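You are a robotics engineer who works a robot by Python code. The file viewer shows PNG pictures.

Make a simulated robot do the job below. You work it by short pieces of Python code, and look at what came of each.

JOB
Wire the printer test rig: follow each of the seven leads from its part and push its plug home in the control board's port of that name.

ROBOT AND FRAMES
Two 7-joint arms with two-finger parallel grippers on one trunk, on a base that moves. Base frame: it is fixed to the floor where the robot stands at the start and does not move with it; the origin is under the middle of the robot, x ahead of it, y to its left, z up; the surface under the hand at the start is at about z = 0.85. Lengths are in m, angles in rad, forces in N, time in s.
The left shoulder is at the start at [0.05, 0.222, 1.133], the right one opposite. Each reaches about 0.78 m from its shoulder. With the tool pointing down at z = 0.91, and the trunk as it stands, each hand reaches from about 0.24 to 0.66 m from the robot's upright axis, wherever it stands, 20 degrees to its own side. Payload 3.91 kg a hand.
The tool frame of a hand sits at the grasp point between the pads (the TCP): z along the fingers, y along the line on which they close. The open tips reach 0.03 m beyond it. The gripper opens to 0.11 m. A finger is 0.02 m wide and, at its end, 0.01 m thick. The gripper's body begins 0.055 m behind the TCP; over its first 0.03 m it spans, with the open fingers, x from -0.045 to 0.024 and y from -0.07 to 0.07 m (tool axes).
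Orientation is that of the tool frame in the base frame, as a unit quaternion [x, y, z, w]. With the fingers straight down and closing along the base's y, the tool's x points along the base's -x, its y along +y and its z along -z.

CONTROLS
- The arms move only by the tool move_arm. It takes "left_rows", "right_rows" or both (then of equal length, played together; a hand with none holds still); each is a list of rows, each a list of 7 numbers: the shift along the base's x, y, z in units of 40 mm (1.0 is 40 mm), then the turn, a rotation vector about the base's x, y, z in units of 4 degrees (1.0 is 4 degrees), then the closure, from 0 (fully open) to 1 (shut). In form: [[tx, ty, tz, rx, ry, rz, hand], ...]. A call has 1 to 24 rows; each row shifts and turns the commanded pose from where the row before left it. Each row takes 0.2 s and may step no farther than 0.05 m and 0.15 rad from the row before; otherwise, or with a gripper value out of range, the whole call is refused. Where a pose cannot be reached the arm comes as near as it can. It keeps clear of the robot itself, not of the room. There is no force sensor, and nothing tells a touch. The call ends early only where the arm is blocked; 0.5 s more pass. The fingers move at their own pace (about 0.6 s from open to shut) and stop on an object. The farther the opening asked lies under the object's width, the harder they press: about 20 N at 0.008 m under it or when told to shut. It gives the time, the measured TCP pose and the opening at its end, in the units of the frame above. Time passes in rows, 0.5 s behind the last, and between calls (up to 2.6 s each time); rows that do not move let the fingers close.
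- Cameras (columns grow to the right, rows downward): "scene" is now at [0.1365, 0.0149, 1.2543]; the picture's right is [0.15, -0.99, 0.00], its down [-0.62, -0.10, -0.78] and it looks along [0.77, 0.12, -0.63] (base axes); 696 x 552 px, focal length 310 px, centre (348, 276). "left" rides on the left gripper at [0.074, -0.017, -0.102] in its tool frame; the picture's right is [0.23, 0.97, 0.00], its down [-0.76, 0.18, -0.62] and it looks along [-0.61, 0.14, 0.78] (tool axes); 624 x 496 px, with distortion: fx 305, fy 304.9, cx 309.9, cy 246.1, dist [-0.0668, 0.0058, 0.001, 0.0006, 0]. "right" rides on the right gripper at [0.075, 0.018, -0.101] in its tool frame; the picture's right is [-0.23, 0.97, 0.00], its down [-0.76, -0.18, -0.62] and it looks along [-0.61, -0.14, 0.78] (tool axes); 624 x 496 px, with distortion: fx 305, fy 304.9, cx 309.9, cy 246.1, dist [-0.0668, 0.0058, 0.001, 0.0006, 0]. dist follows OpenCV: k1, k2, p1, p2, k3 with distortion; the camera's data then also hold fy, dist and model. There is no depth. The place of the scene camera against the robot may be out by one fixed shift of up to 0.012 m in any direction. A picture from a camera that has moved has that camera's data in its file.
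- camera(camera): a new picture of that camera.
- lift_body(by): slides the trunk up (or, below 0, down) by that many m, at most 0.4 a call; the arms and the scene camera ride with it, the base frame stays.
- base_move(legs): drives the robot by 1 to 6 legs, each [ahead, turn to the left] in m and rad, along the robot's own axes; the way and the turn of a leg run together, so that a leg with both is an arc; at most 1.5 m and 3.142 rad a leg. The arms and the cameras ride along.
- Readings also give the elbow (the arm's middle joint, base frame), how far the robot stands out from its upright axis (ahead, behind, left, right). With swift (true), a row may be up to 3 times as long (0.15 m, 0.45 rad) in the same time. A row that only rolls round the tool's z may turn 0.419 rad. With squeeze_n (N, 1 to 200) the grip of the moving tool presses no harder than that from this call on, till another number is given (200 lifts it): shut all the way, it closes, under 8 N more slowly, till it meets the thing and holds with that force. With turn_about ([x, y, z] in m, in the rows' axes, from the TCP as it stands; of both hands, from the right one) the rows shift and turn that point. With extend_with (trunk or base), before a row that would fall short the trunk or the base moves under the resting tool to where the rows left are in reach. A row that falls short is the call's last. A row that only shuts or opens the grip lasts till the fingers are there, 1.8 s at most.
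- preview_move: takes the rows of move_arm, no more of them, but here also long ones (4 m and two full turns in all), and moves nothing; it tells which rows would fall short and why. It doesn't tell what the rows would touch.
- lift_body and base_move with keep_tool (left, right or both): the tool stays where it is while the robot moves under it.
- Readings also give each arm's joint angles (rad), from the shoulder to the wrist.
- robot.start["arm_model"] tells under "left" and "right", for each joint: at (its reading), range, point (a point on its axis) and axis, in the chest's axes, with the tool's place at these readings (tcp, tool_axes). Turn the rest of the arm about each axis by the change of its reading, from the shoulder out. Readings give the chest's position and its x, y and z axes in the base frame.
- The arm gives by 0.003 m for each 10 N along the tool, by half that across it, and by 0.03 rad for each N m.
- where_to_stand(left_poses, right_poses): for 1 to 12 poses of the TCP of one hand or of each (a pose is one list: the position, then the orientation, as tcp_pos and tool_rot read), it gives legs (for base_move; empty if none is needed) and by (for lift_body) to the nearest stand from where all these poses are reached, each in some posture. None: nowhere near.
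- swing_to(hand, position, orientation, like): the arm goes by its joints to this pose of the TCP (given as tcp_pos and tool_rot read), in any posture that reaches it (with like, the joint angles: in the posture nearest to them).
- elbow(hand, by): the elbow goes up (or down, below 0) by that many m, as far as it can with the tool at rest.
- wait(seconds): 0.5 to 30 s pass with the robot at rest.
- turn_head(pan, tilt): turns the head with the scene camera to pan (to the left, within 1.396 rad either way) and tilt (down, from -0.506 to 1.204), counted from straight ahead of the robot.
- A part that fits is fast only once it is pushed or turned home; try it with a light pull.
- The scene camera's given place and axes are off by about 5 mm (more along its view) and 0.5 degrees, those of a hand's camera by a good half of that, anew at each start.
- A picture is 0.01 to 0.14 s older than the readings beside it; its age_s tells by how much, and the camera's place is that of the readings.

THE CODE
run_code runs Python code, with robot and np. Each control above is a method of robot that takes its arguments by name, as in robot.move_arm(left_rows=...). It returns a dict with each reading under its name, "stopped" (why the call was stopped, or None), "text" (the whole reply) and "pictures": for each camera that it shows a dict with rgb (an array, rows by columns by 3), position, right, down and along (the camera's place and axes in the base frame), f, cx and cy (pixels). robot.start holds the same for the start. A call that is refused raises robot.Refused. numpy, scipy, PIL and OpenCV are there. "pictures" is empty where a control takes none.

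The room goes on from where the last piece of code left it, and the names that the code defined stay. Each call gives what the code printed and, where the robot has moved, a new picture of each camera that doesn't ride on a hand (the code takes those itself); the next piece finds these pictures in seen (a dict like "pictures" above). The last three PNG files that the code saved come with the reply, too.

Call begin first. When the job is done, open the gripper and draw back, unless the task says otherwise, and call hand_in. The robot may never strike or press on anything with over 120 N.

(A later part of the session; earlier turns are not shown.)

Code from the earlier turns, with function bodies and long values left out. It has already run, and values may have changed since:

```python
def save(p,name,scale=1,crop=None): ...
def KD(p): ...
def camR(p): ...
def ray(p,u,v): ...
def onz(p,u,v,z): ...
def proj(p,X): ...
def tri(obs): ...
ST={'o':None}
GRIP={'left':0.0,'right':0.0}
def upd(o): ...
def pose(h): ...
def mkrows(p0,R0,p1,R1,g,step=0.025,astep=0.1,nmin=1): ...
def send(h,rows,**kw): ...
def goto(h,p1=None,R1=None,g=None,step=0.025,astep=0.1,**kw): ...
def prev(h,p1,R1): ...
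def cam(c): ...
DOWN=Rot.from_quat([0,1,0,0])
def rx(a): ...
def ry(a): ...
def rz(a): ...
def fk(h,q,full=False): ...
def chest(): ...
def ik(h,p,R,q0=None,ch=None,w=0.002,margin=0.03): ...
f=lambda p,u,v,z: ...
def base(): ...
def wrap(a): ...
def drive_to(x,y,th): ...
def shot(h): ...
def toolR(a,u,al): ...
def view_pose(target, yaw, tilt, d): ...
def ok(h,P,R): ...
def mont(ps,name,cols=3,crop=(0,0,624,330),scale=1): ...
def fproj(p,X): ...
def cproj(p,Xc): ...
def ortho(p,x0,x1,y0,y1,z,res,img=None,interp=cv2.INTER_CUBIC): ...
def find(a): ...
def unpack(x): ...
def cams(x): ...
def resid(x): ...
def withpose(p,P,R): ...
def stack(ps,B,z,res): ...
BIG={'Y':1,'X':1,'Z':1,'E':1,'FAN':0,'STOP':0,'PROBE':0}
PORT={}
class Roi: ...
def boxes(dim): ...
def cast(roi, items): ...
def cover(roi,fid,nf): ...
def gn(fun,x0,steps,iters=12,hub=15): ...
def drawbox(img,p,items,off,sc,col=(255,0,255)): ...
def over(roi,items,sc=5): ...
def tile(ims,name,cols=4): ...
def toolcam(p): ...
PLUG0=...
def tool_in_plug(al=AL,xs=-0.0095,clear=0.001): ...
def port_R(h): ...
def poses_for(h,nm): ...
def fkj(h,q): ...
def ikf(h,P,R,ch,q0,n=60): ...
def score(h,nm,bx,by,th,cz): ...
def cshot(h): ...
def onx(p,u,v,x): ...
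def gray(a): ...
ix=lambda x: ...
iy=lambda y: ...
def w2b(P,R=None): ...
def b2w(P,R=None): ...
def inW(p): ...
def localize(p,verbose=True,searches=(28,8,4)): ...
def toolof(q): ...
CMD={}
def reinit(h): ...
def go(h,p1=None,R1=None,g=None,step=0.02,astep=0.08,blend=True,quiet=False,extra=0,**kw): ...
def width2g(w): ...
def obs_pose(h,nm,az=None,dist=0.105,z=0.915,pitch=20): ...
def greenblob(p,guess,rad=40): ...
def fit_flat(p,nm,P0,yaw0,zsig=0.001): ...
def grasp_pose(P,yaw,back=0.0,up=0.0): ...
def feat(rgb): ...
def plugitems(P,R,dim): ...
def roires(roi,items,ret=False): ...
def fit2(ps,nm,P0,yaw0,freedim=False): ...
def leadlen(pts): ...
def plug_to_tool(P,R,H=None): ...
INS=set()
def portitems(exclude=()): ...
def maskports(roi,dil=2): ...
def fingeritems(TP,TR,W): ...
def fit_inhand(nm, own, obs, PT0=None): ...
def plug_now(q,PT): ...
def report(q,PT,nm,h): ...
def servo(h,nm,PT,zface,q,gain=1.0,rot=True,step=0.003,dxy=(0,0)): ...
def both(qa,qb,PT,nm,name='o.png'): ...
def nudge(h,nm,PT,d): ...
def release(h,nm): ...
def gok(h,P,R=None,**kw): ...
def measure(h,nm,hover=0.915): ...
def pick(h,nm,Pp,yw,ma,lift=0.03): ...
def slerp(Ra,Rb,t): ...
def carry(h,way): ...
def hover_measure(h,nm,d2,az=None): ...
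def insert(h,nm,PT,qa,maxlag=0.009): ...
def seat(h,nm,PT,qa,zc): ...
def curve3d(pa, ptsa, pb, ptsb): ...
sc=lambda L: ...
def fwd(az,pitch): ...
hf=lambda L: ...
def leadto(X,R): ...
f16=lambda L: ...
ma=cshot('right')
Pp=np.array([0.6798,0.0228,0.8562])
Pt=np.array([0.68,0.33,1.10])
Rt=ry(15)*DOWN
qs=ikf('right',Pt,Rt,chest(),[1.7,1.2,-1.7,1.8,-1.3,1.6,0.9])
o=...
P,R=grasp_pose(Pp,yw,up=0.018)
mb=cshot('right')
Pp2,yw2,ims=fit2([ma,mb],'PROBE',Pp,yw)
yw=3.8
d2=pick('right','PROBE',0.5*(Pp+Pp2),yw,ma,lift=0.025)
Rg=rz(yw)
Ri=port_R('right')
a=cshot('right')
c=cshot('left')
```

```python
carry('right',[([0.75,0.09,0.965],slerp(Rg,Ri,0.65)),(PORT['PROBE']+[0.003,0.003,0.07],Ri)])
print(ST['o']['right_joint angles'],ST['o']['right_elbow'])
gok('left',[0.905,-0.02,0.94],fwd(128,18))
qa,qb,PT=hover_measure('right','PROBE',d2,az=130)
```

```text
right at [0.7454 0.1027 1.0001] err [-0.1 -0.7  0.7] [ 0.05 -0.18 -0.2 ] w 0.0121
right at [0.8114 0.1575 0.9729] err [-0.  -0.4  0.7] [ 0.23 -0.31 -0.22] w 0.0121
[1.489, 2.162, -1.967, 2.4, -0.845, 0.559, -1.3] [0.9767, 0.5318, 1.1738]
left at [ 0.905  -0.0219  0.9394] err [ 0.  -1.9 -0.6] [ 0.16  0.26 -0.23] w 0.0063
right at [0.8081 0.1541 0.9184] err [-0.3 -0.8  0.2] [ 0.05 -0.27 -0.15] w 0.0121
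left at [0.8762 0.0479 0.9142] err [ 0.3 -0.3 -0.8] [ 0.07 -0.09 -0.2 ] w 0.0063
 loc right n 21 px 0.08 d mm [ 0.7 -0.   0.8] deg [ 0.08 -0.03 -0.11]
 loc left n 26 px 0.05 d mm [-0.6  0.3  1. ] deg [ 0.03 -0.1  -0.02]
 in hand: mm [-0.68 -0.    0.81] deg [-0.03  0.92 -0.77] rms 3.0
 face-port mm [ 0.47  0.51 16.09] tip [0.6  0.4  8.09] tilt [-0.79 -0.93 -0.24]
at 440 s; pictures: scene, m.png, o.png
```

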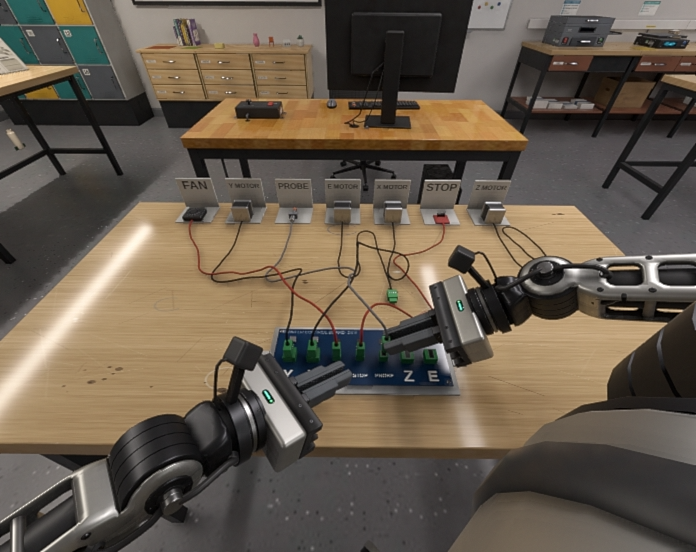

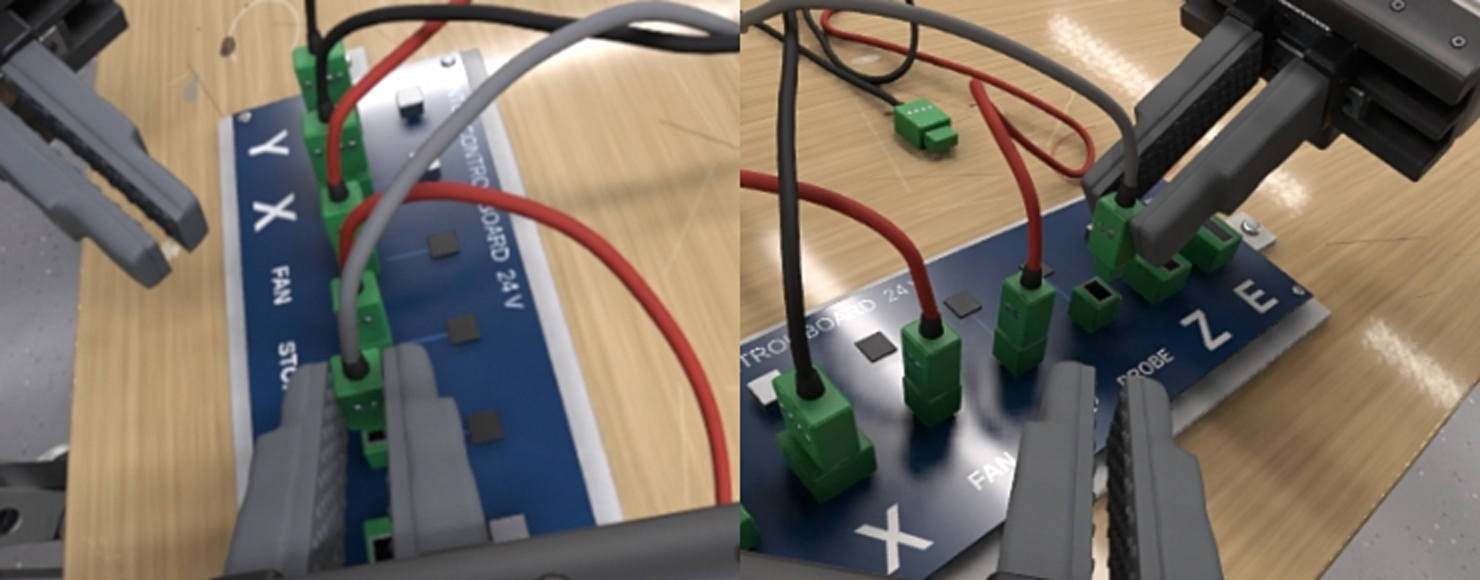

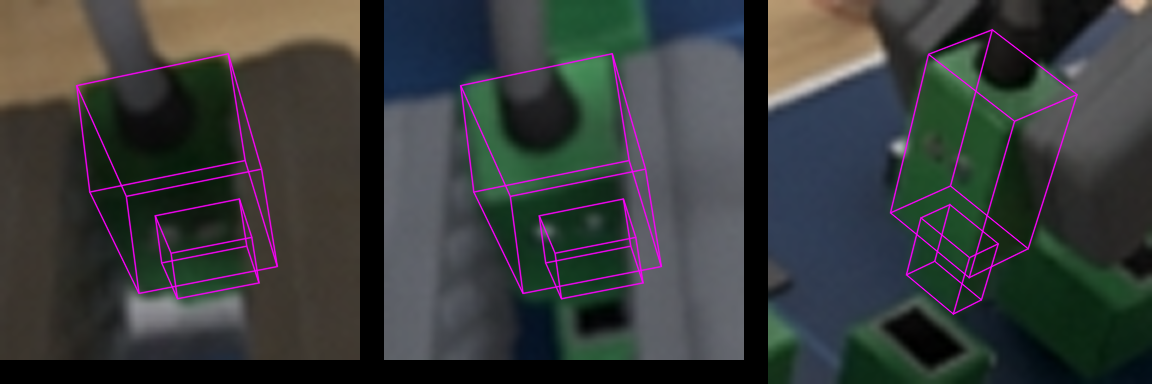

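```python
qa,zc=insert('right','PROBE',PT,qa)
```

```text
face-port mm [-0.79 -0.59 12.21] tip [-0.81 -0.6   4.21] tilt [-0.1   0.13  0.26]
 face-port mm [ 0.18 -0.15 10.11] tip [ 0.14 -0.15  2.11] tilt [-0.01  0.29  0.1 ]
push
 face-port mm [-0.09 -0.35  8.84] tip [-0.11 -0.35  0.84] tilt [-0.03  0.19  0.15]
 face-port mm [ 0.04 -0.46  7.44] tip [ 0.   -0.5  -0.56] tilt [-0.24  0.27  0.1 ]
 face-port mm [ 0.03 -0.49  6.16] tip [-0.02 -0.55 -1.84] tilt [-0.4   0.36  0.15]
 face-port mm [ 0.05 -0.47  5.31] tip [-0.   -0.54 -2.68] tilt [-0.53  0.37  0.11]
 face-port mm [ 0.02 -0.46  4.25] tip [-0.03 -0.56 -3.75] tilt [-0.67  0.37  0.13]
 face-port mm [ 0.01 -0.45  0.83] tip [-0.04 -0.52 -7.17] tilt [-0.5   0.33  0.1 ]
 face-port mm [ 0.05 -0.47  0.08] tip [-0.   -0.54 -7.92] tilt [-0.56  0.41  0.09]
lag mm 3.9699900991609796
 loc left n 25 px 0.05 d mm [-1.7 -0.3 -0. ] deg [ 0.05 -0.15 -0.09]
at 447 s; pictures: scene, o.png
```

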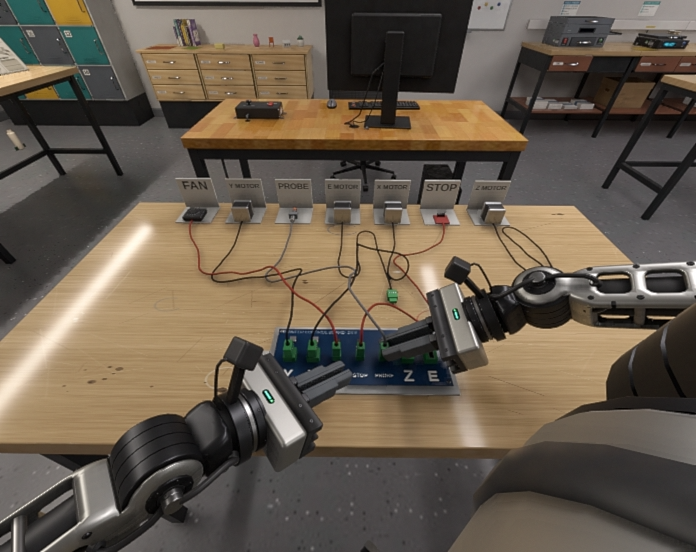

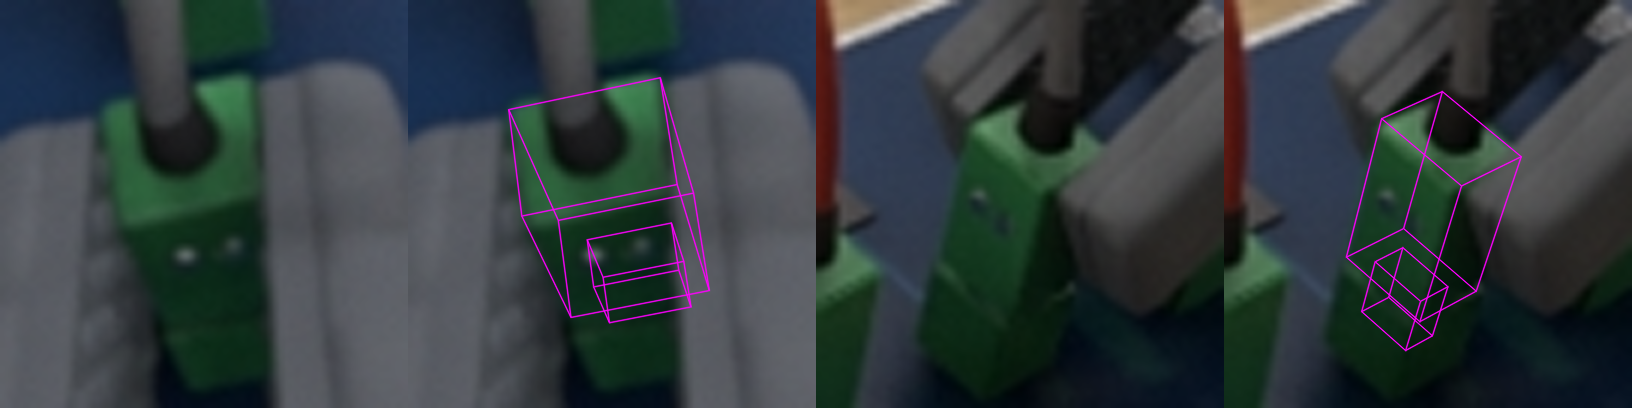

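```python
def release(h,nm):
    w=(0.019 if BIG[nm] else 0.013)
    go(h,g=width2g(w+0.012),extra=3,blend=False)
    R=CMD[h][1];INS.add(nm)
    gok(h,CMD[h][0]-R.apply([0,0,0.03]),step=0.006,blend=False)
    gok(h,CMD[h][0]+[0.005,0.02,0.04],step=0.012)
if seat('right','PROBE',PT,qa,zc):
    release('right','PROBE')
    b=cshot('left');save(b,'s.png',2.2,(60,0,560,290))
    gok('right',[0.76,0.27,0.99])
    gok('right',[0.68,0.40,1.0],rz(-10)*DOWN,g=width2g(0.045))
    print(ST['o']['right_joint angles'],ST['o']['right_elbow'])
    PLUG0['Z']=(0.644,0.492,0)
    ma,mb,Pp,yw=measure('right','Z')
```

```text
face-port mm [ 0.02 -0.38  0.03] tip [-0.05 -0.52 -7.97] tilt [-1.    0.45  0.14]
pull
 face-port mm [ 0.   -0.44  0.05] tip [-0.02 -0.47 -7.95] tilt [-0.17  0.13  0.07]
 face-port mm [ 0.05 -0.44  0.05] tip [ 0.01 -0.47 -7.95] tilt [-0.21  0.25  0.08]
seated True
right at [0.8093 0.1544 0.901 ] err [ 0.4  0.1 -0.8] [-0.11  0.05  0.16] w 0.0249
right at [0.8072 0.1796 0.9165] err [-2.   0.1 -1.6] [-0.14  0.16  0.19] w 0.0249
right at [0.8147 0.1992 0.9563] err [ 0.5 -0.3 -1.8] [0.11 0.19 0.08] w 0.0249
right at [0.7568 0.271  0.989 ] err [-3.2  1.  -1. ] [-0.09  0.06  0.22] w 0.0249
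right at [0.6785 0.3986 0.9992] err [-1.5 -1.4 -0.8] [0.02 0.23 0.13] w 0.0448
[0.237, 2.325, -1.018, 1.854, -0.848, 0.867, 0.398] [0.9074, 0.4354, 1.3652]
right at [0.6563 0.4915 0.9552] err [ 0.3 -0.5  0.2] [-0.23 -0.34  0.  ] w 0.0448
right at [0.6547 0.4924 0.9158] err [-1.3  0.4  0.8] [-0.08 -0.17 -0.11] w 0.0448
 fit Z [641.1 495.3 856.2] yaw -6.3 rms 6.5
right at [0.6119 0.4994 0.9115] err [ 2.3  0.6 -1.4] [-0.01  1.45 -0.03] w 0.0448
 fit2 Z [640.9 495.2 856.6] yaw -6.3 rms 5.6 []
[0.991, 1.204, -0.693, 0.134, -2.086, 1.925, -0.328]
at 466 s; pictures: scene, s.png, o.png, l.png
```

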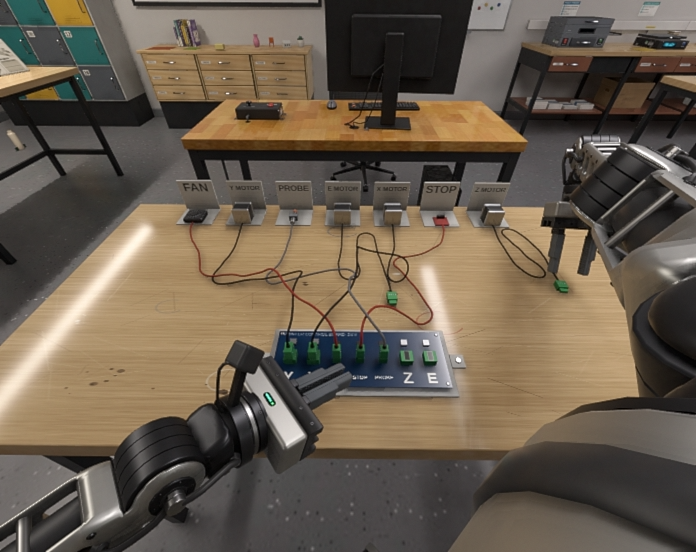

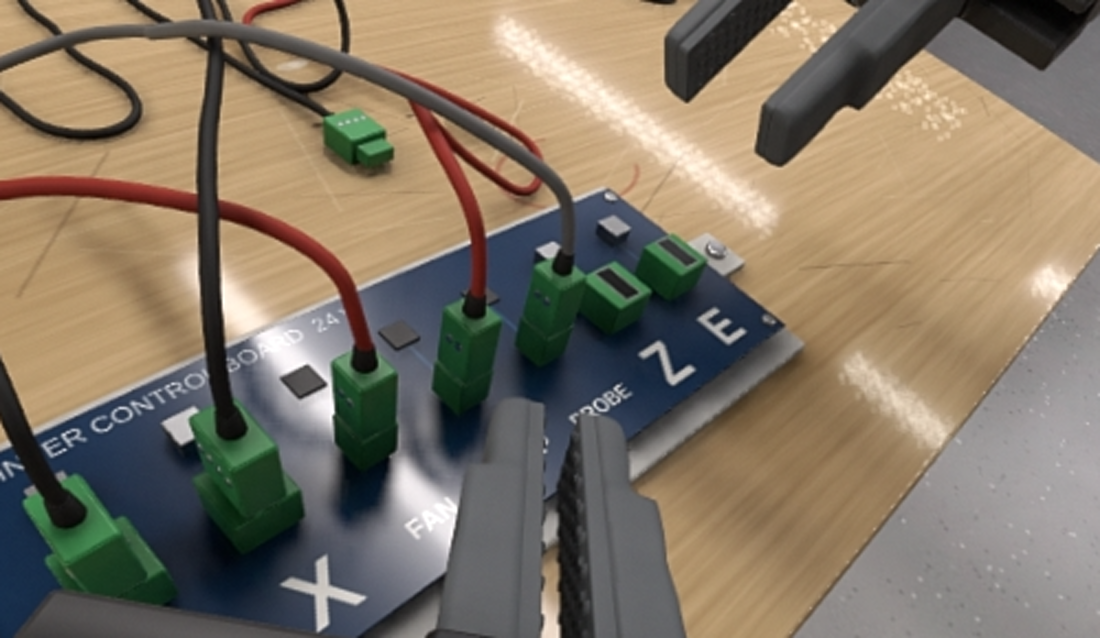

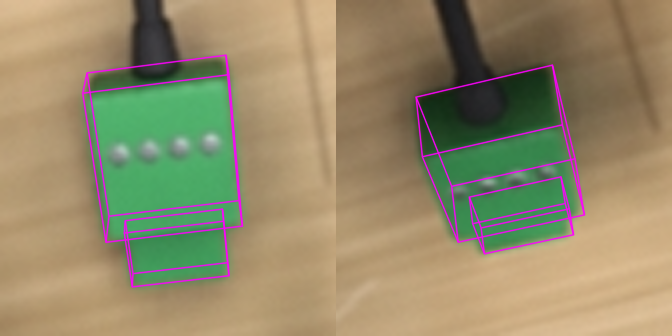

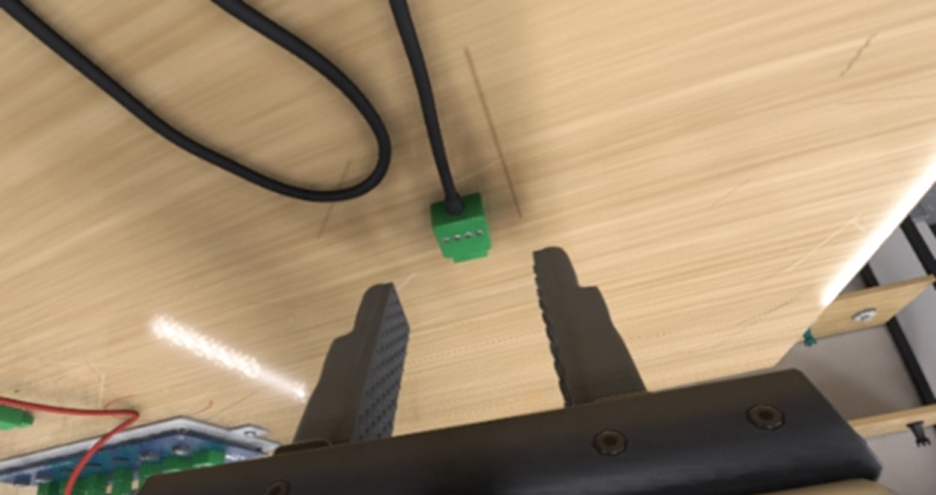

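```python
tp_,tR_=tool_in_plug(al=25,xs=-0.011)
reinit('right')
gok('right',*grasp_pose(Pp,yw,up=0.03));reinit('right')
gok('right',*grasp_pose(Pp,yw,up=0.02));print(ST['o']['right_joint angles'])
print(ikf('right',*grasp_pose(Pp,yw),chest(),ST['o']['right_joint angles']))
d2=pick('right','Z',Pp,yw,ma,lift=0.025);print(ST['o']['right_joint angles'])
```

```text
right at [0.6162 0.4963 0.9137] err [-1.2 -1.5  0.2] [0.3  0.23 0.22] w 0.0448
right at [0.619  0.4966 0.9041] err [ 1.6 -1.2  0.6] [-0.21 -0.33  0.23] w 0.0448
[0.225, 1.424, -0.342, 0.665, -1.588, 1.829, -0.049]
(array([ 0.4646,  1.4197, -0.7366,  0.6083, -1.4599,  1.7432, -0.0741]), np.float64(2.1883686047971135e-12), np.float64(0.2639261077340924), array([0.8079, 0.4358, 1.1277]))
right at [0.6171 0.4979 0.8878] err [-0.3  0.1 -1.6] [-0.21 -0.33  0.23] w 0.0369
 fit2 Z [641.1 495.4 856.2] yaw -6.4 rms 5.8 []
right at [0.6174 0.4972 0.884 ] err [-0.1 -0.7  0.7] [ 0.13 -0.1  -0.16] w 0.0369
right at [0.6176 0.4973 0.884 ] err [ 0.2 -0.4  0.6] [ 0.1  -0.08 -0.12] w 0.0178
right at [0.6169 0.4985 0.9085] err [-0.5  0.8  0.1] [ 0.08  0.04 -0.01] w 0.0178
[0.232, 1.431, -0.346, 0.665, -1.588, 1.833, -0.045]
at 472 s; pictures: scene, m.png
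```

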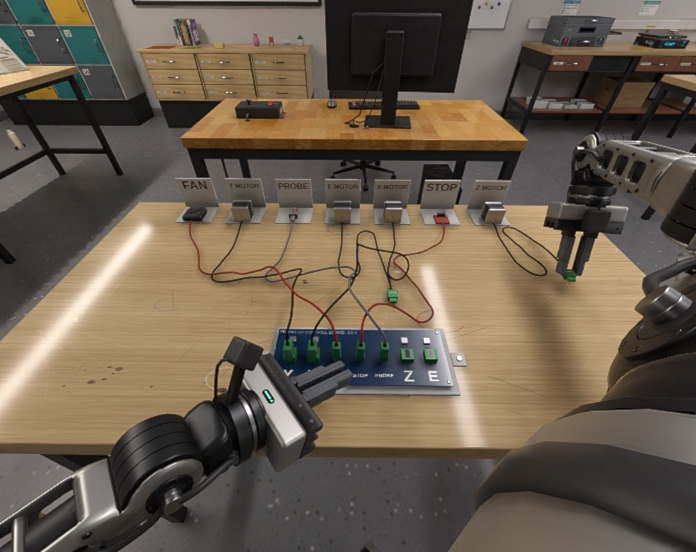

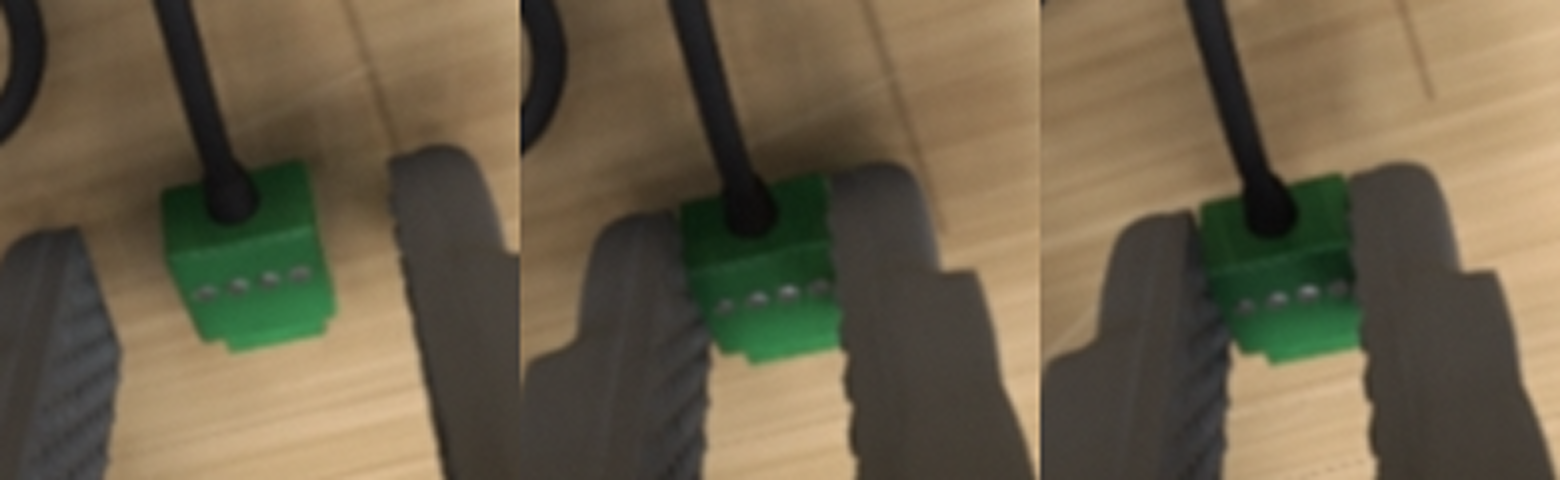

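```python
Rg=rz(yw);Ri=port_R('right')
carry('right',[([0.70,0.42,0.90],slerp(Rg,Ri,0.3))]);print(ST['o']['right_joint angles'],ST['o']['right_elbow'])
carry('right',[([0.76,0.32,0.91],slerp(Rg,Ri,0.65))]);print(ST['o']['right_joint angles'],ST['o']['right_elbow'])
print(ok('right',*plug_to_tool(PORT['Z']+[-0.005,0.04,0.028],Ri)))
```

```text
right at [0.6862 0.4266 0.9331] err [-0.5  0.7  0.3] [-0.06 -0.21 -0.37] w 0.0178
[0.257, 2.114, -1.246, 1.588, -0.454, 0.932, -0.609] [0.8751, 0.4596, 1.3129]
right at [0.7565 0.3359 0.9414] err [-0.5  0.1 -0.6] [-0.38  0.04 -0.12] w 0.0178
[0.871, 2.267, -1.689, 2.014, -0.356, 0.716, -1.344] [0.9727, 0.5077, 1.2852]
True
at 478 s; pictures: scene
```

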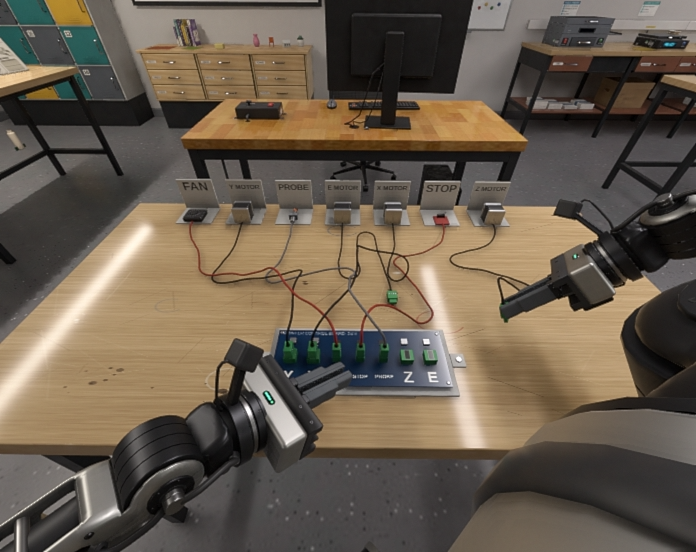

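```python
carry('right',[(PORT['Z']+[-0.005,0.06,0.03],Ri)]);print(ST['o']['right_joint angles'],ST['o']['right_elbow'])
qa,qb,PT=hover_measure('right','Z',d2,az=130)
```

```text
right at [0.8024 0.2524 0.9299] err [-1.3  0.7  0.4] [ 0.   -0.18  0.19] w 0.0178
[1.426, 2.243, -2.157, 2.065, -0.321, 0.843, -2.068] [0.9989, 0.5357, 1.1905]
right at [0.8088 0.1928 0.9148] err [ 0.1  1.1 -0.7] [ 0.29 -0.29 -0.13] w 0.0178
left at [0.8757 0.0834 0.9146] err [-0.4 -0.9 -0.4] [ 0.07 -0.09 -0.2 ] w 0.0063
 loc right n 20 px 0.07 d mm [0.  0.9 0. ] deg [ 0.07 -0.02 -0.2 ]
 loc left n 24 px 0.05 d mm [-0.8  0.7  0.5] deg [ 0.16 -0.11 -0.13]
 in hand: mm [-0.79  0.15  0.79] deg [-0.25  0.44 -0.48] rms 5.2
 face-port mm [ 0.79  2.01 16.32] tip [0.89 1.97 8.32] tilt [-0.22 -0.73  0.07]
at 484 s; pictures: scene, m.png, o.png
```

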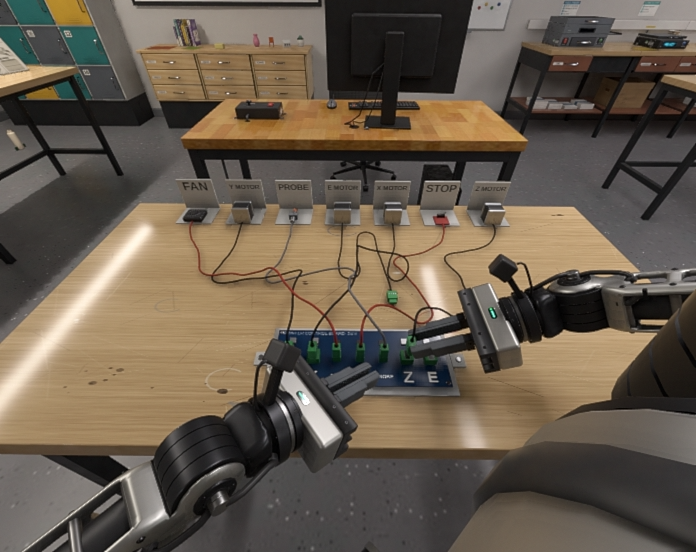

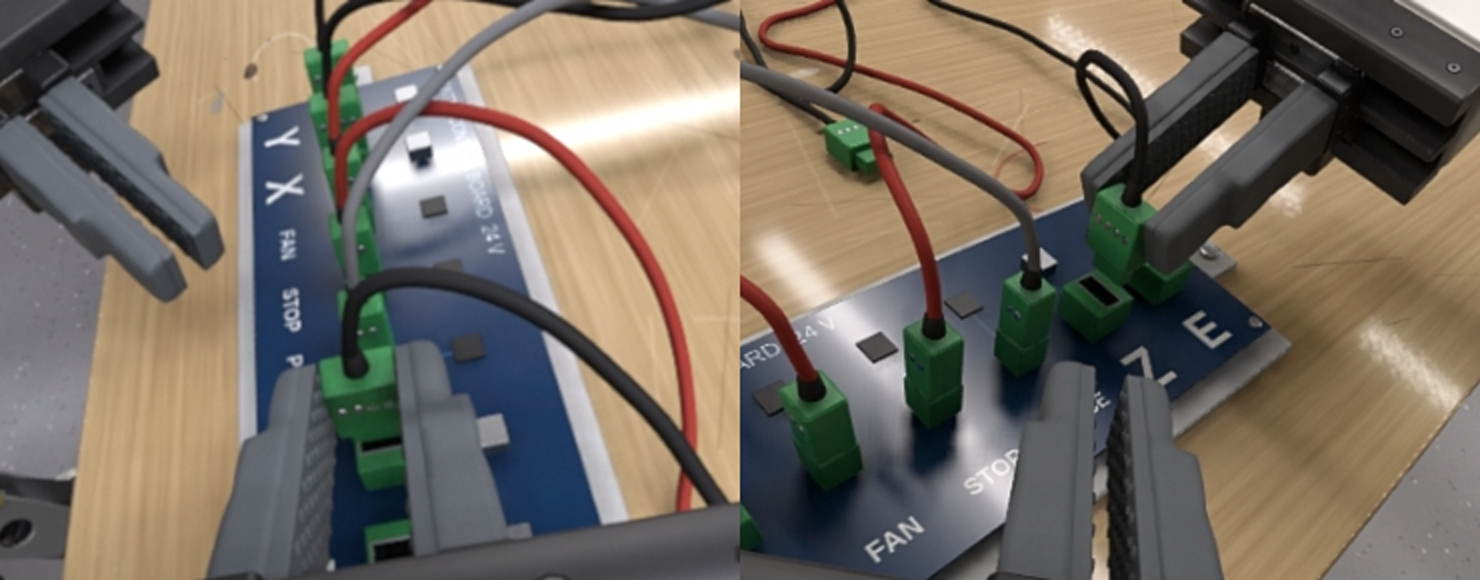

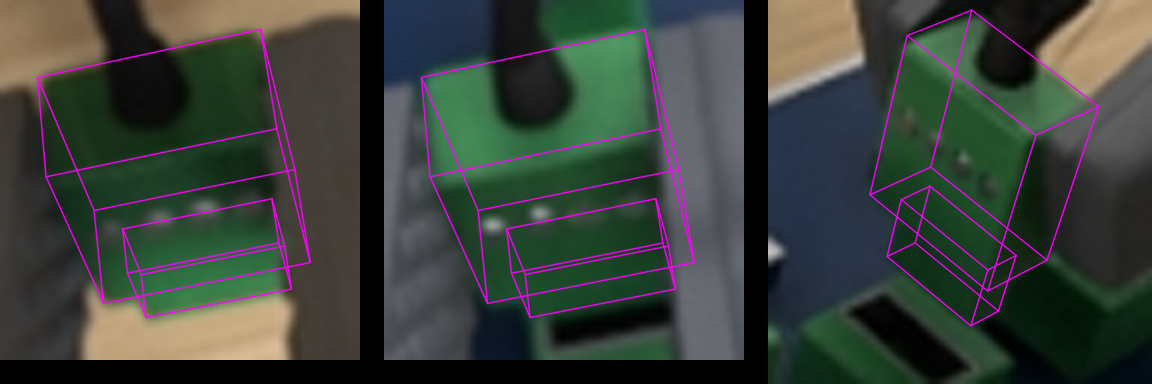

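```python
qa,zc=insert('right','Z',PT,qa)
```

```text
face-port mm [-0.12  0.27 12.33] tip [-0.13  0.24  4.33] tilt [-0.24  0.05  0.07]
 face-port mm [-0.41 -0.21 10.97] tip [-0.41 -0.24  2.97] tilt [-0.21 -0.01  0.11]
push
 face-port mm [-0.16  0.07  8.63] tip [-0.17  0.04  0.63] tilt [-0.22  0.03  0.09]
 face-port mm [-0.13 -0.06  7.65] tip [-0.13 -0.1  -0.35] tilt [-0.31  0.03  0.11]
 face-port mm [ 0.01 -0.24  6.38] tip [-0.01 -0.25 -1.62] tilt [-0.1   0.13  0.08]
 face-port mm [-0.32 -0.01  5.43] tip [-0.33 -0.04 -2.57] tilt [-0.2   0.08  0.25]
 face-port mm [-0.47  0.03  3.01] tip [-0.49 -0.01 -4.99] tilt [-0.31  0.12  0.17]
 face-port mm [-0.37 -0.    1.22] tip [-0.39 -0.04 -6.78] tilt [-0.28  0.14  0.16]
 face-port mm [-0.35 -0.07  0.15] tip [-0.36 -0.12 -7.85] tilt [-0.39  0.1   0.17]
lag mm 3.188043446504573
 loc left n 23 px 0.05 d mm [-1.  -0.4 -0.1] deg [ 0.1  -0.15 -0.06]
at 490 s; pictures: scene, o.png
```

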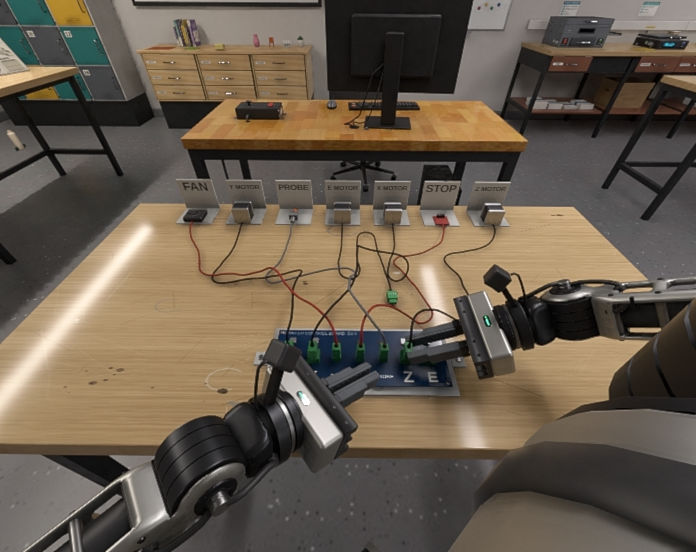

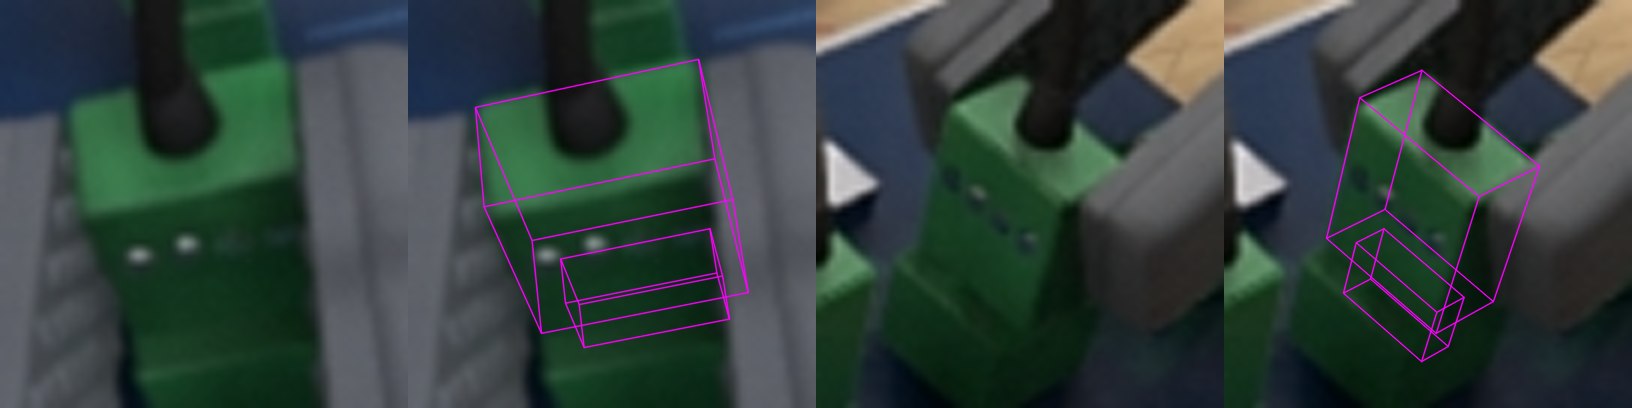

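```python
if seat('right','Z',PT,qa,zc):
    release('right','Z')
    gok('right',[0.79,0.24,0.99])
    gok('left',[0.89,0.07,0.96],fwd(150,8))
    gok('right',[0.72,0.20,1.03],slerp(CMD['right'][1],DOWN,0.5))
    gok('right',[0.64,0.16,1.02],DOWN,g=width2g(0.04))
    print(ST['o']['right_joint angles'],ST['o']['right_elbow'])
    ma=cshot('right');save(ma,'r.png',2,(0,0,624,330));c=cshot('left');save(c,'l.png',2,(0,0,624,330))
    Pp,yw,i1=fit_flat(ma,'E',[0.677,0.1575,0],1,zsig=0.0001)
```

```text
face-port mm [-0.32  0.02  0.06] tip [-0.36 -0.11 -7.94] tilt [-0.97  0.24  0.23]
pull
 face-port mm [-0.27 -0.16 -0.08] tip [-0.27 -0.15 -8.08] tilt [0.03 0.01 0.1 ]
 face-port mm [-0.25 -0.18 -0.11] tip [-0.26 -0.18 -8.11] tilt [0.01 0.04 0.1 ]
seated True
right at [0.8088 0.1902 0.8974] err [ 0.5  0.7 -0.2] [-0.1  -0.25  0.35] w 0.0308
right at [0.8069 0.2175 0.9101] err [-1.7  0.9 -0.4] [-0.17 -0.13  0.08] w 0.0308
right at [0.8151 0.2379 0.9501] err [ 1.5  1.3 -0.4] [-0.17 -0.13  0.08] w 0.0308
right at [0.7912 0.2397 0.9892] err [ 1.2 -0.3 -0.8] [-0.14 -0.24  0.15] w 0.0308
left at [0.889  0.071  0.9583] err [-1.   1.  -1.7] [-0.45 -0.21 -1.03] w 0.0063
right at [0.7196 0.201  1.0283] err [-0.4  1.  -1.7] [0.18 0.01 0.11] w 0.0308
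right at [0.6398 0.16   1.0198] err [-0.2  0.  -0.2] [ 0.11  0.11 -0.11] w 0.0396
[-0.422, 2.496, -0.161, 1.787, -0.67, 0.878, 0.719] [0.8217, 0.3051, 1.3823]
 fit E [675.6 156.9 856.2] yaw 1.8 rms 3.1
at 505 s; pictures: scene, r.png, l.png
```

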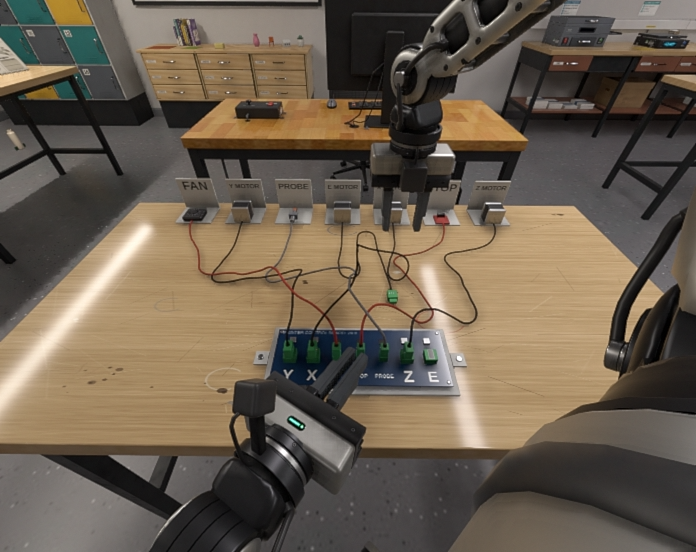

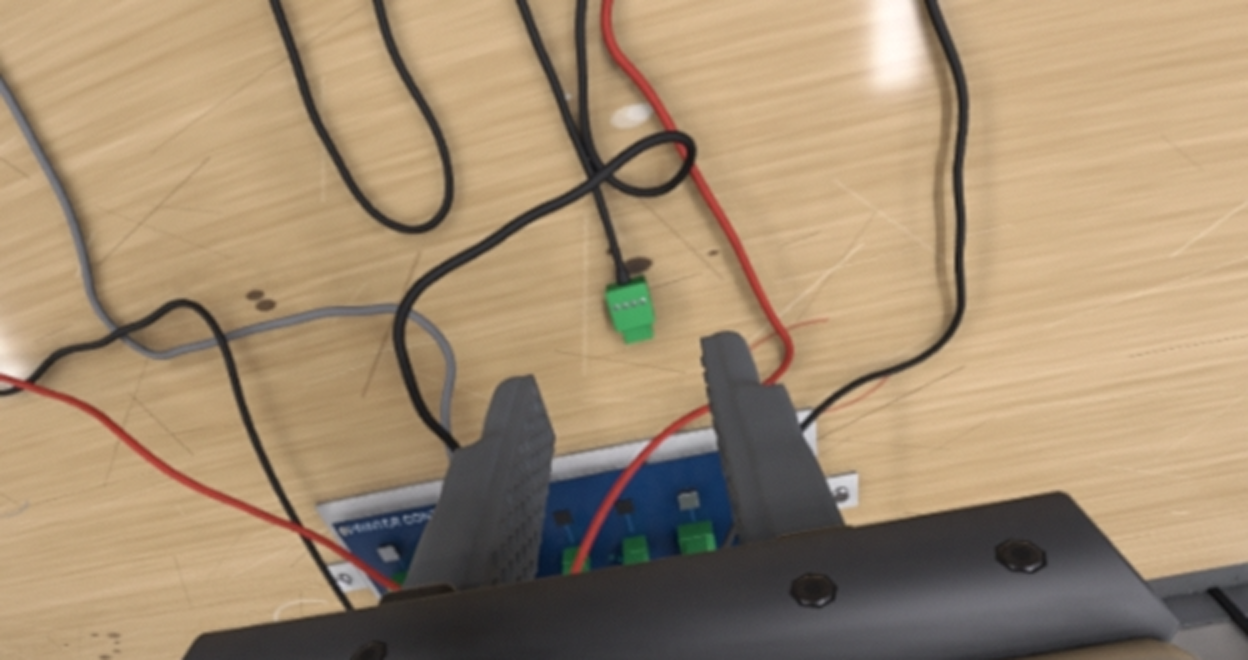

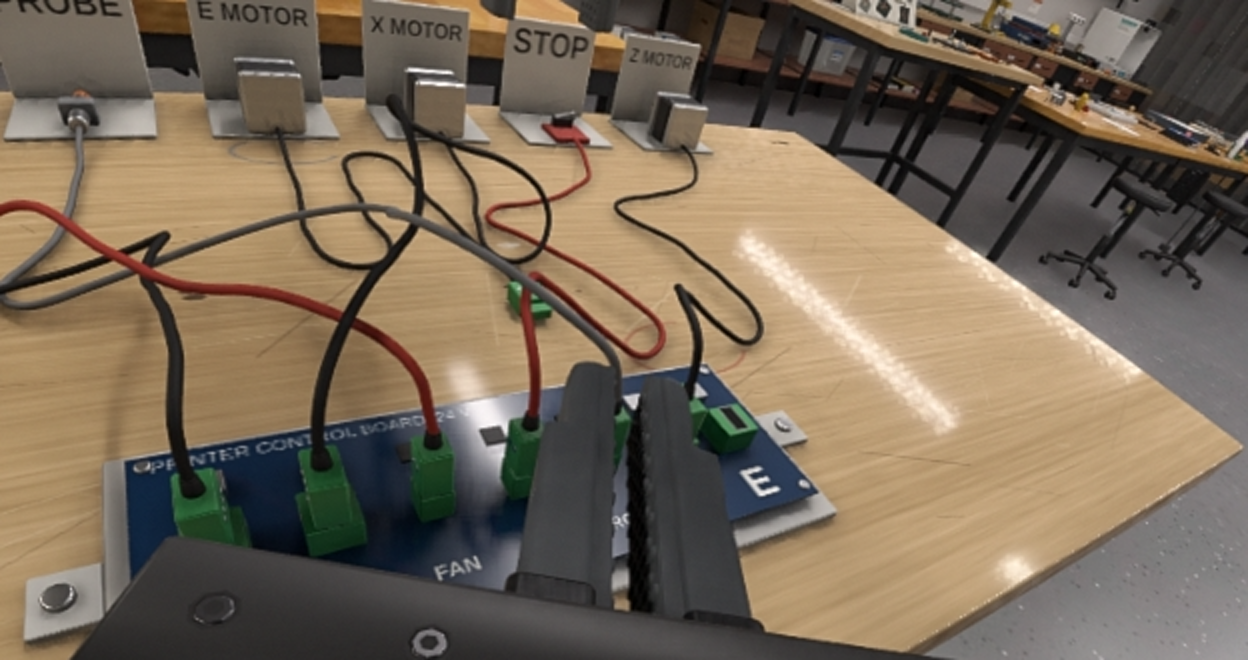

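```python
gok('left',[0.91,0.06,0.95],fwd(135,15));reinit('left')
Pp=np.array([0.6763,0.1572,0.8562]);yw=1.6
P,R=grasp_pose(Pp,yw,up=0.09);P2,_=grasp_pose(Pp,yw)
p0,R0=CMD['right'][:2]
t=robot.preview_move(right_rows=mkrows(p0,R0,P,R,GRIP['right'],0.02,0.1)+mkrows(P,R,P2,R,GRIP['right'],0.02,0.1))['text'];print(t)
if 'every row' not in t:
    gok('right',[0.70,0.33,1.10],ry(15)*DOWN)
    Pt=np.array([0.68,0.33,1.10]);Rt=ry(15)*DOWN
    qs=ikf('right',Pt,Rt,chest(),[1.7,1.2,-1.7,1.8,-1.3,1.6,0.9])
    o=upd(robot.swing_to(hand='right',position=list(map(float,Pt)),orientation=list(map(float,Rt.as_quat())),like=list(map(float,qs[0]))));reinit('right')
    gok('right',[0.67,0.20,1.02],DOWN)
gok('right',P,R);print(ST['o']['right_joint angles'])
gok('right',*grasp_pose(Pp,yw,up=0.022),step=0.008);print(ST['o']['right_joint angles'])
mb=cshot('right');Pp2,yw2,ims=fit2([ma,mb],'E',Pp,yw);save(mb,'r.png',1.6,(0,0,624,330));tile(ims,'o.png')
```

```text
left at [0.909  0.0618 0.95  ] err [-1.   1.8  0. ] [-0.45 -0.23 -0.28] w 0.0063
every row is in reach
right at [0.6516 0.1568 0.9721] err [-1.   0.3 -1. ] [-0.12 -0.3   0.02] w 0.0396
[-0.799, 2.311, 0.129, 1.445, -0.55, 1.312, 0.552]
right at [0.652  0.1569 0.9047] err [-0.6  0.4 -0.4] [-0.23 -0.19 -0.01] w 0.0396
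[-1.009, 2.311, 0.182, 1.395, -0.545, 1.18, 0.508]
 fit2 E [675.1 156.  857.7] yaw 1.7 rms 5.1 []
at 510 s; pictures: scene, r.png, o.png
```

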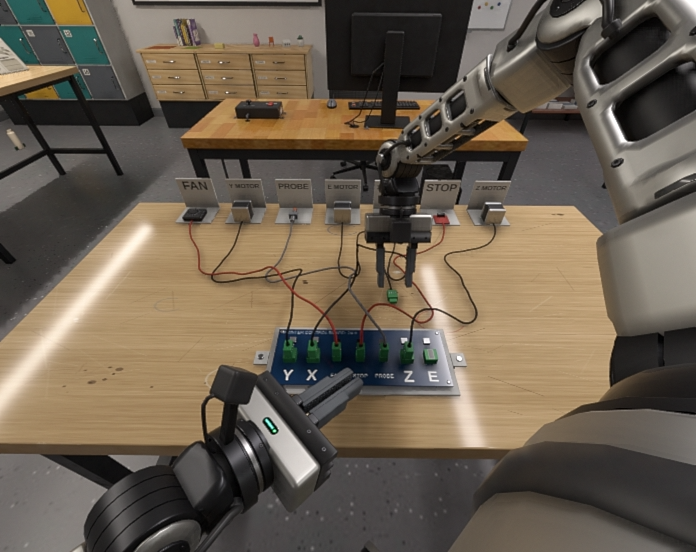

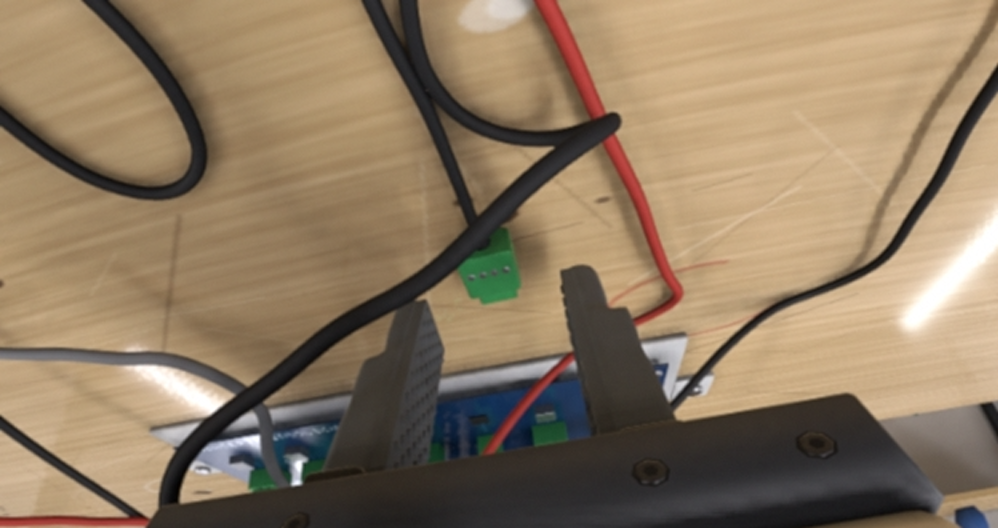

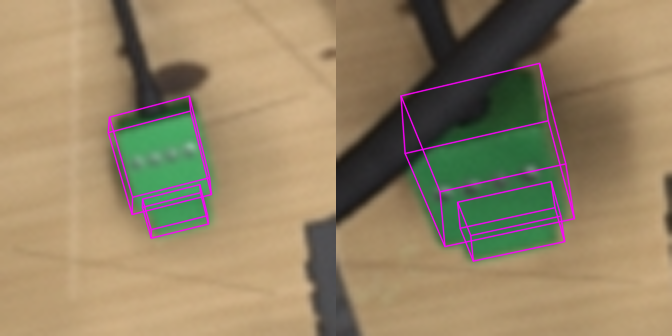

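```python
d2=pick('right','E',0.6*Pp+0.4*Pp2,yw,ma,lift=0.015)
Rg=rz(yw);Ri=port_R('right')
carry('right',[([0.70,0.16,0.895],slerp(Rg,Ri,0.1)),([0.715,0.17,0.945],slerp(Rg,Ri,0.35))]);print(ST['o']['right_joint angles'],ST['o']['right_elbow'])
a=cshot('right');c=cshot('left');mont([a,c],'o.png',2,(0,0,624,330),1.4)
```

```text
right at [0.6518 0.1579 0.8901] err [-0.3  1.8  0.6] [-0.02  0.29  0.04] w 0.0369
 fit2 E [675.3 156.8 857.6] yaw 0.5 rms 6.2 []
right at [0.6521 0.1572 0.8838] err [ 0.2  1.1 -0.1] [-0.02  0.29  0.04] w 0.0369
right at [0.652  0.1571 0.8838] err [ 0.1  0.8 -0.1] [-0.01  0.24  0.03] w 0.0183
right at [0.651  0.1552 0.8987] err [-0.9 -1.1 -0.2] [-0.13  0.35  0.01] w 0.0183
right at [0.6801 0.1613 0.9235] err [ 0.4  1.1 -1.1] [-0.06 -0.08  0.3 ] w 0.0183
right at [0.7028 0.175  0.9786] err [-0.7 -0.2  0. ] [-0.17 -0.12 -0.41] w 0.0183
[-0.021, 2.084, -0.401, 2.044, -0.92, 0.812, 0.267] [0.8387, 0.4235, 1.3123]
at 517 s; pictures: scene, m.png, o.png
```

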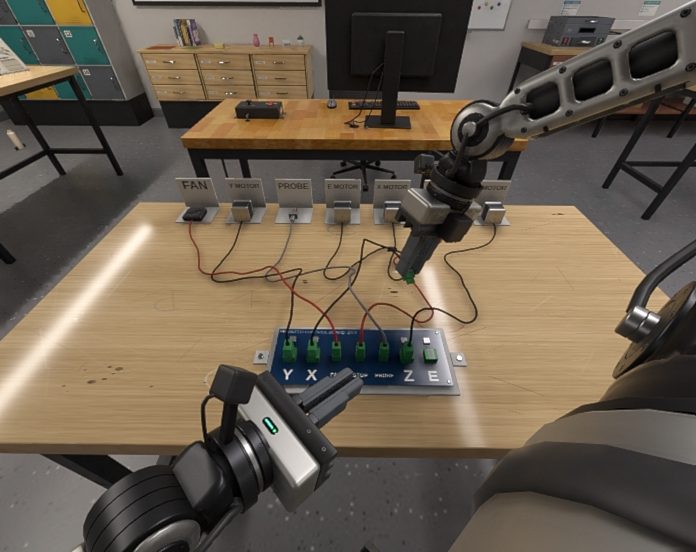

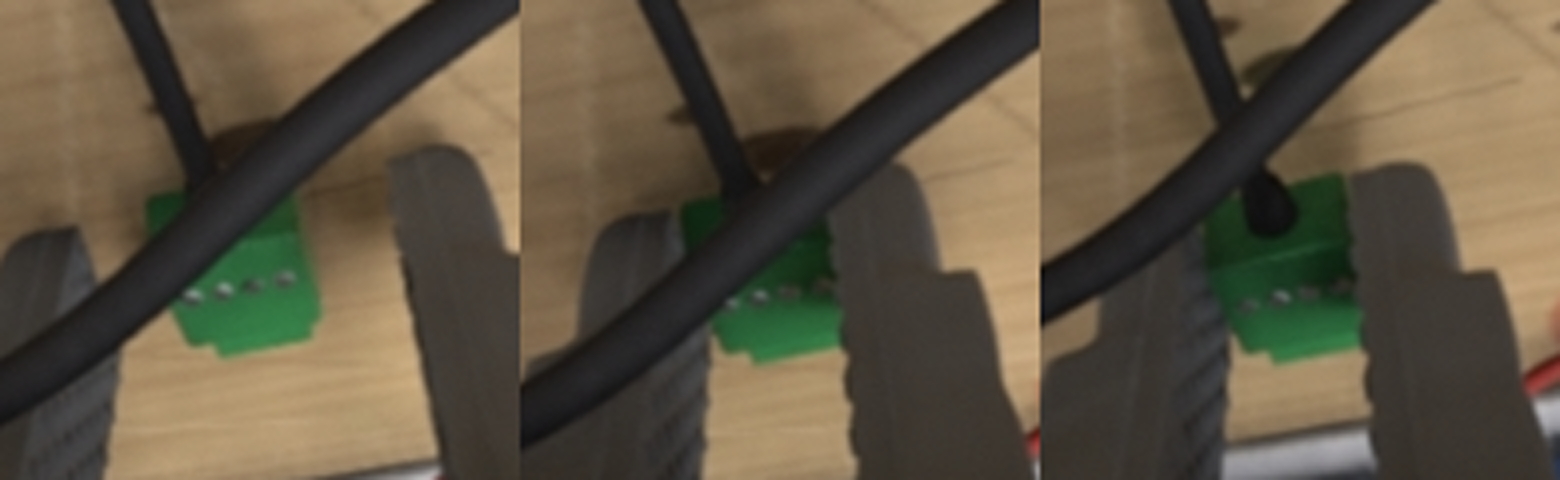

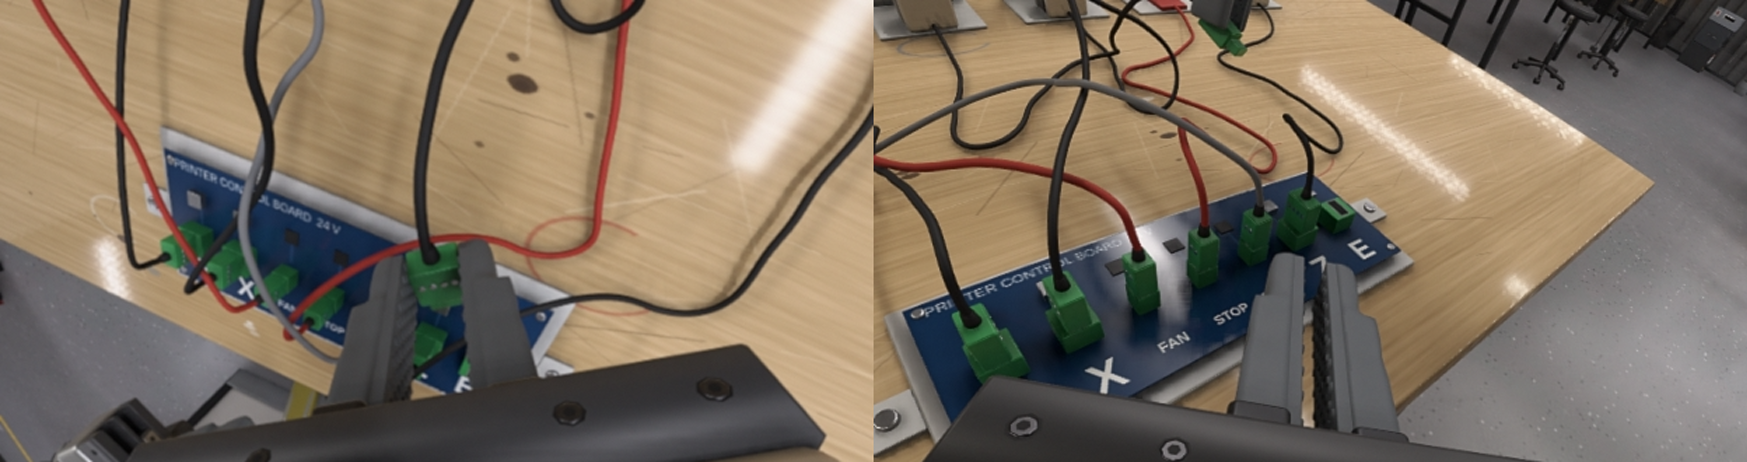

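```python
def hover_measure(h,nm,d2,az=None,mk=False):
    o='right' if h=='left' else 'left'
    gok(h,*plug_to_tool(*w2b(PORT[nm]+[0,0,0.016],port_R(h))),step=0.008)
    gok(o,*obs_pose(o,nm,az),step=0.012)
    a=cshot(h);b=cshot(o);qa=localize(a);qb=localize(b)
    mont([a,b],'m.png',2,(130,0,500,290),2)
    PT,xh,ims=fit_inhand(nm,[(d2,mk),(qa,True)],[(qb,toolof(qa))])
    report(qa,PT,nm,h);tile(ims,'o.png');return qa,qb,PT
d2=a
carry('right',[([0.77,0.20,0.95],slerp(Rg,Ri,0.7)),(PORT['E']+[0.004,0.012,0.055],Ri)]);print(ST['o']['right_joint angles'],ST['o']['right_elbow'])
qa,qb,PT=hover_measure('right','E',d2,az=126,mk=True)
```

```text
right at [0.7678 0.2162 0.9818] err [-0.1 -0.6  0.2] [-0.21 -0.1  -0.18] w 0.0183
right at [0.8121 0.2416 0.9547] err [-0.6  1.9  0.2] [-0.11  0.02  0.35] w 0.0183
[1.55, 2.37, -2.103, 2.171, -0.527, 0.887, -1.817] [1.0379, 0.5376, 1.1651]
right at [0.8107 0.2273 0.9148] err [ 2.  -0.4 -0.7] [-0.11  0.02  0.35] w 0.0183
left at [0.8709 0.1145 0.9133] err [ 0.5 -1.3 -1.7] [ 0.23 -0.06 -0.2 ] w 0.0063
 loc right n 19 px 0.12 d mm [ 0.1 -0.2  2.2] deg [ 0.02  0.07 -0.13]
 loc left n 17 px 0.05 d mm [-1.9 -0.7  0.2] deg [ 0.13 -0.08  0.03]
 in hand: mm [ 1.24  0.08 -0.19] deg [-0.38 -1.38  0.07] rms 4.7
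 face-port mm [ 0.53  0.39 14.55] tip [0.52 0.59 6.55] tilt [1.43 0.09 0.46]
at 527 s; pictures: scene, m.png, o.png
```

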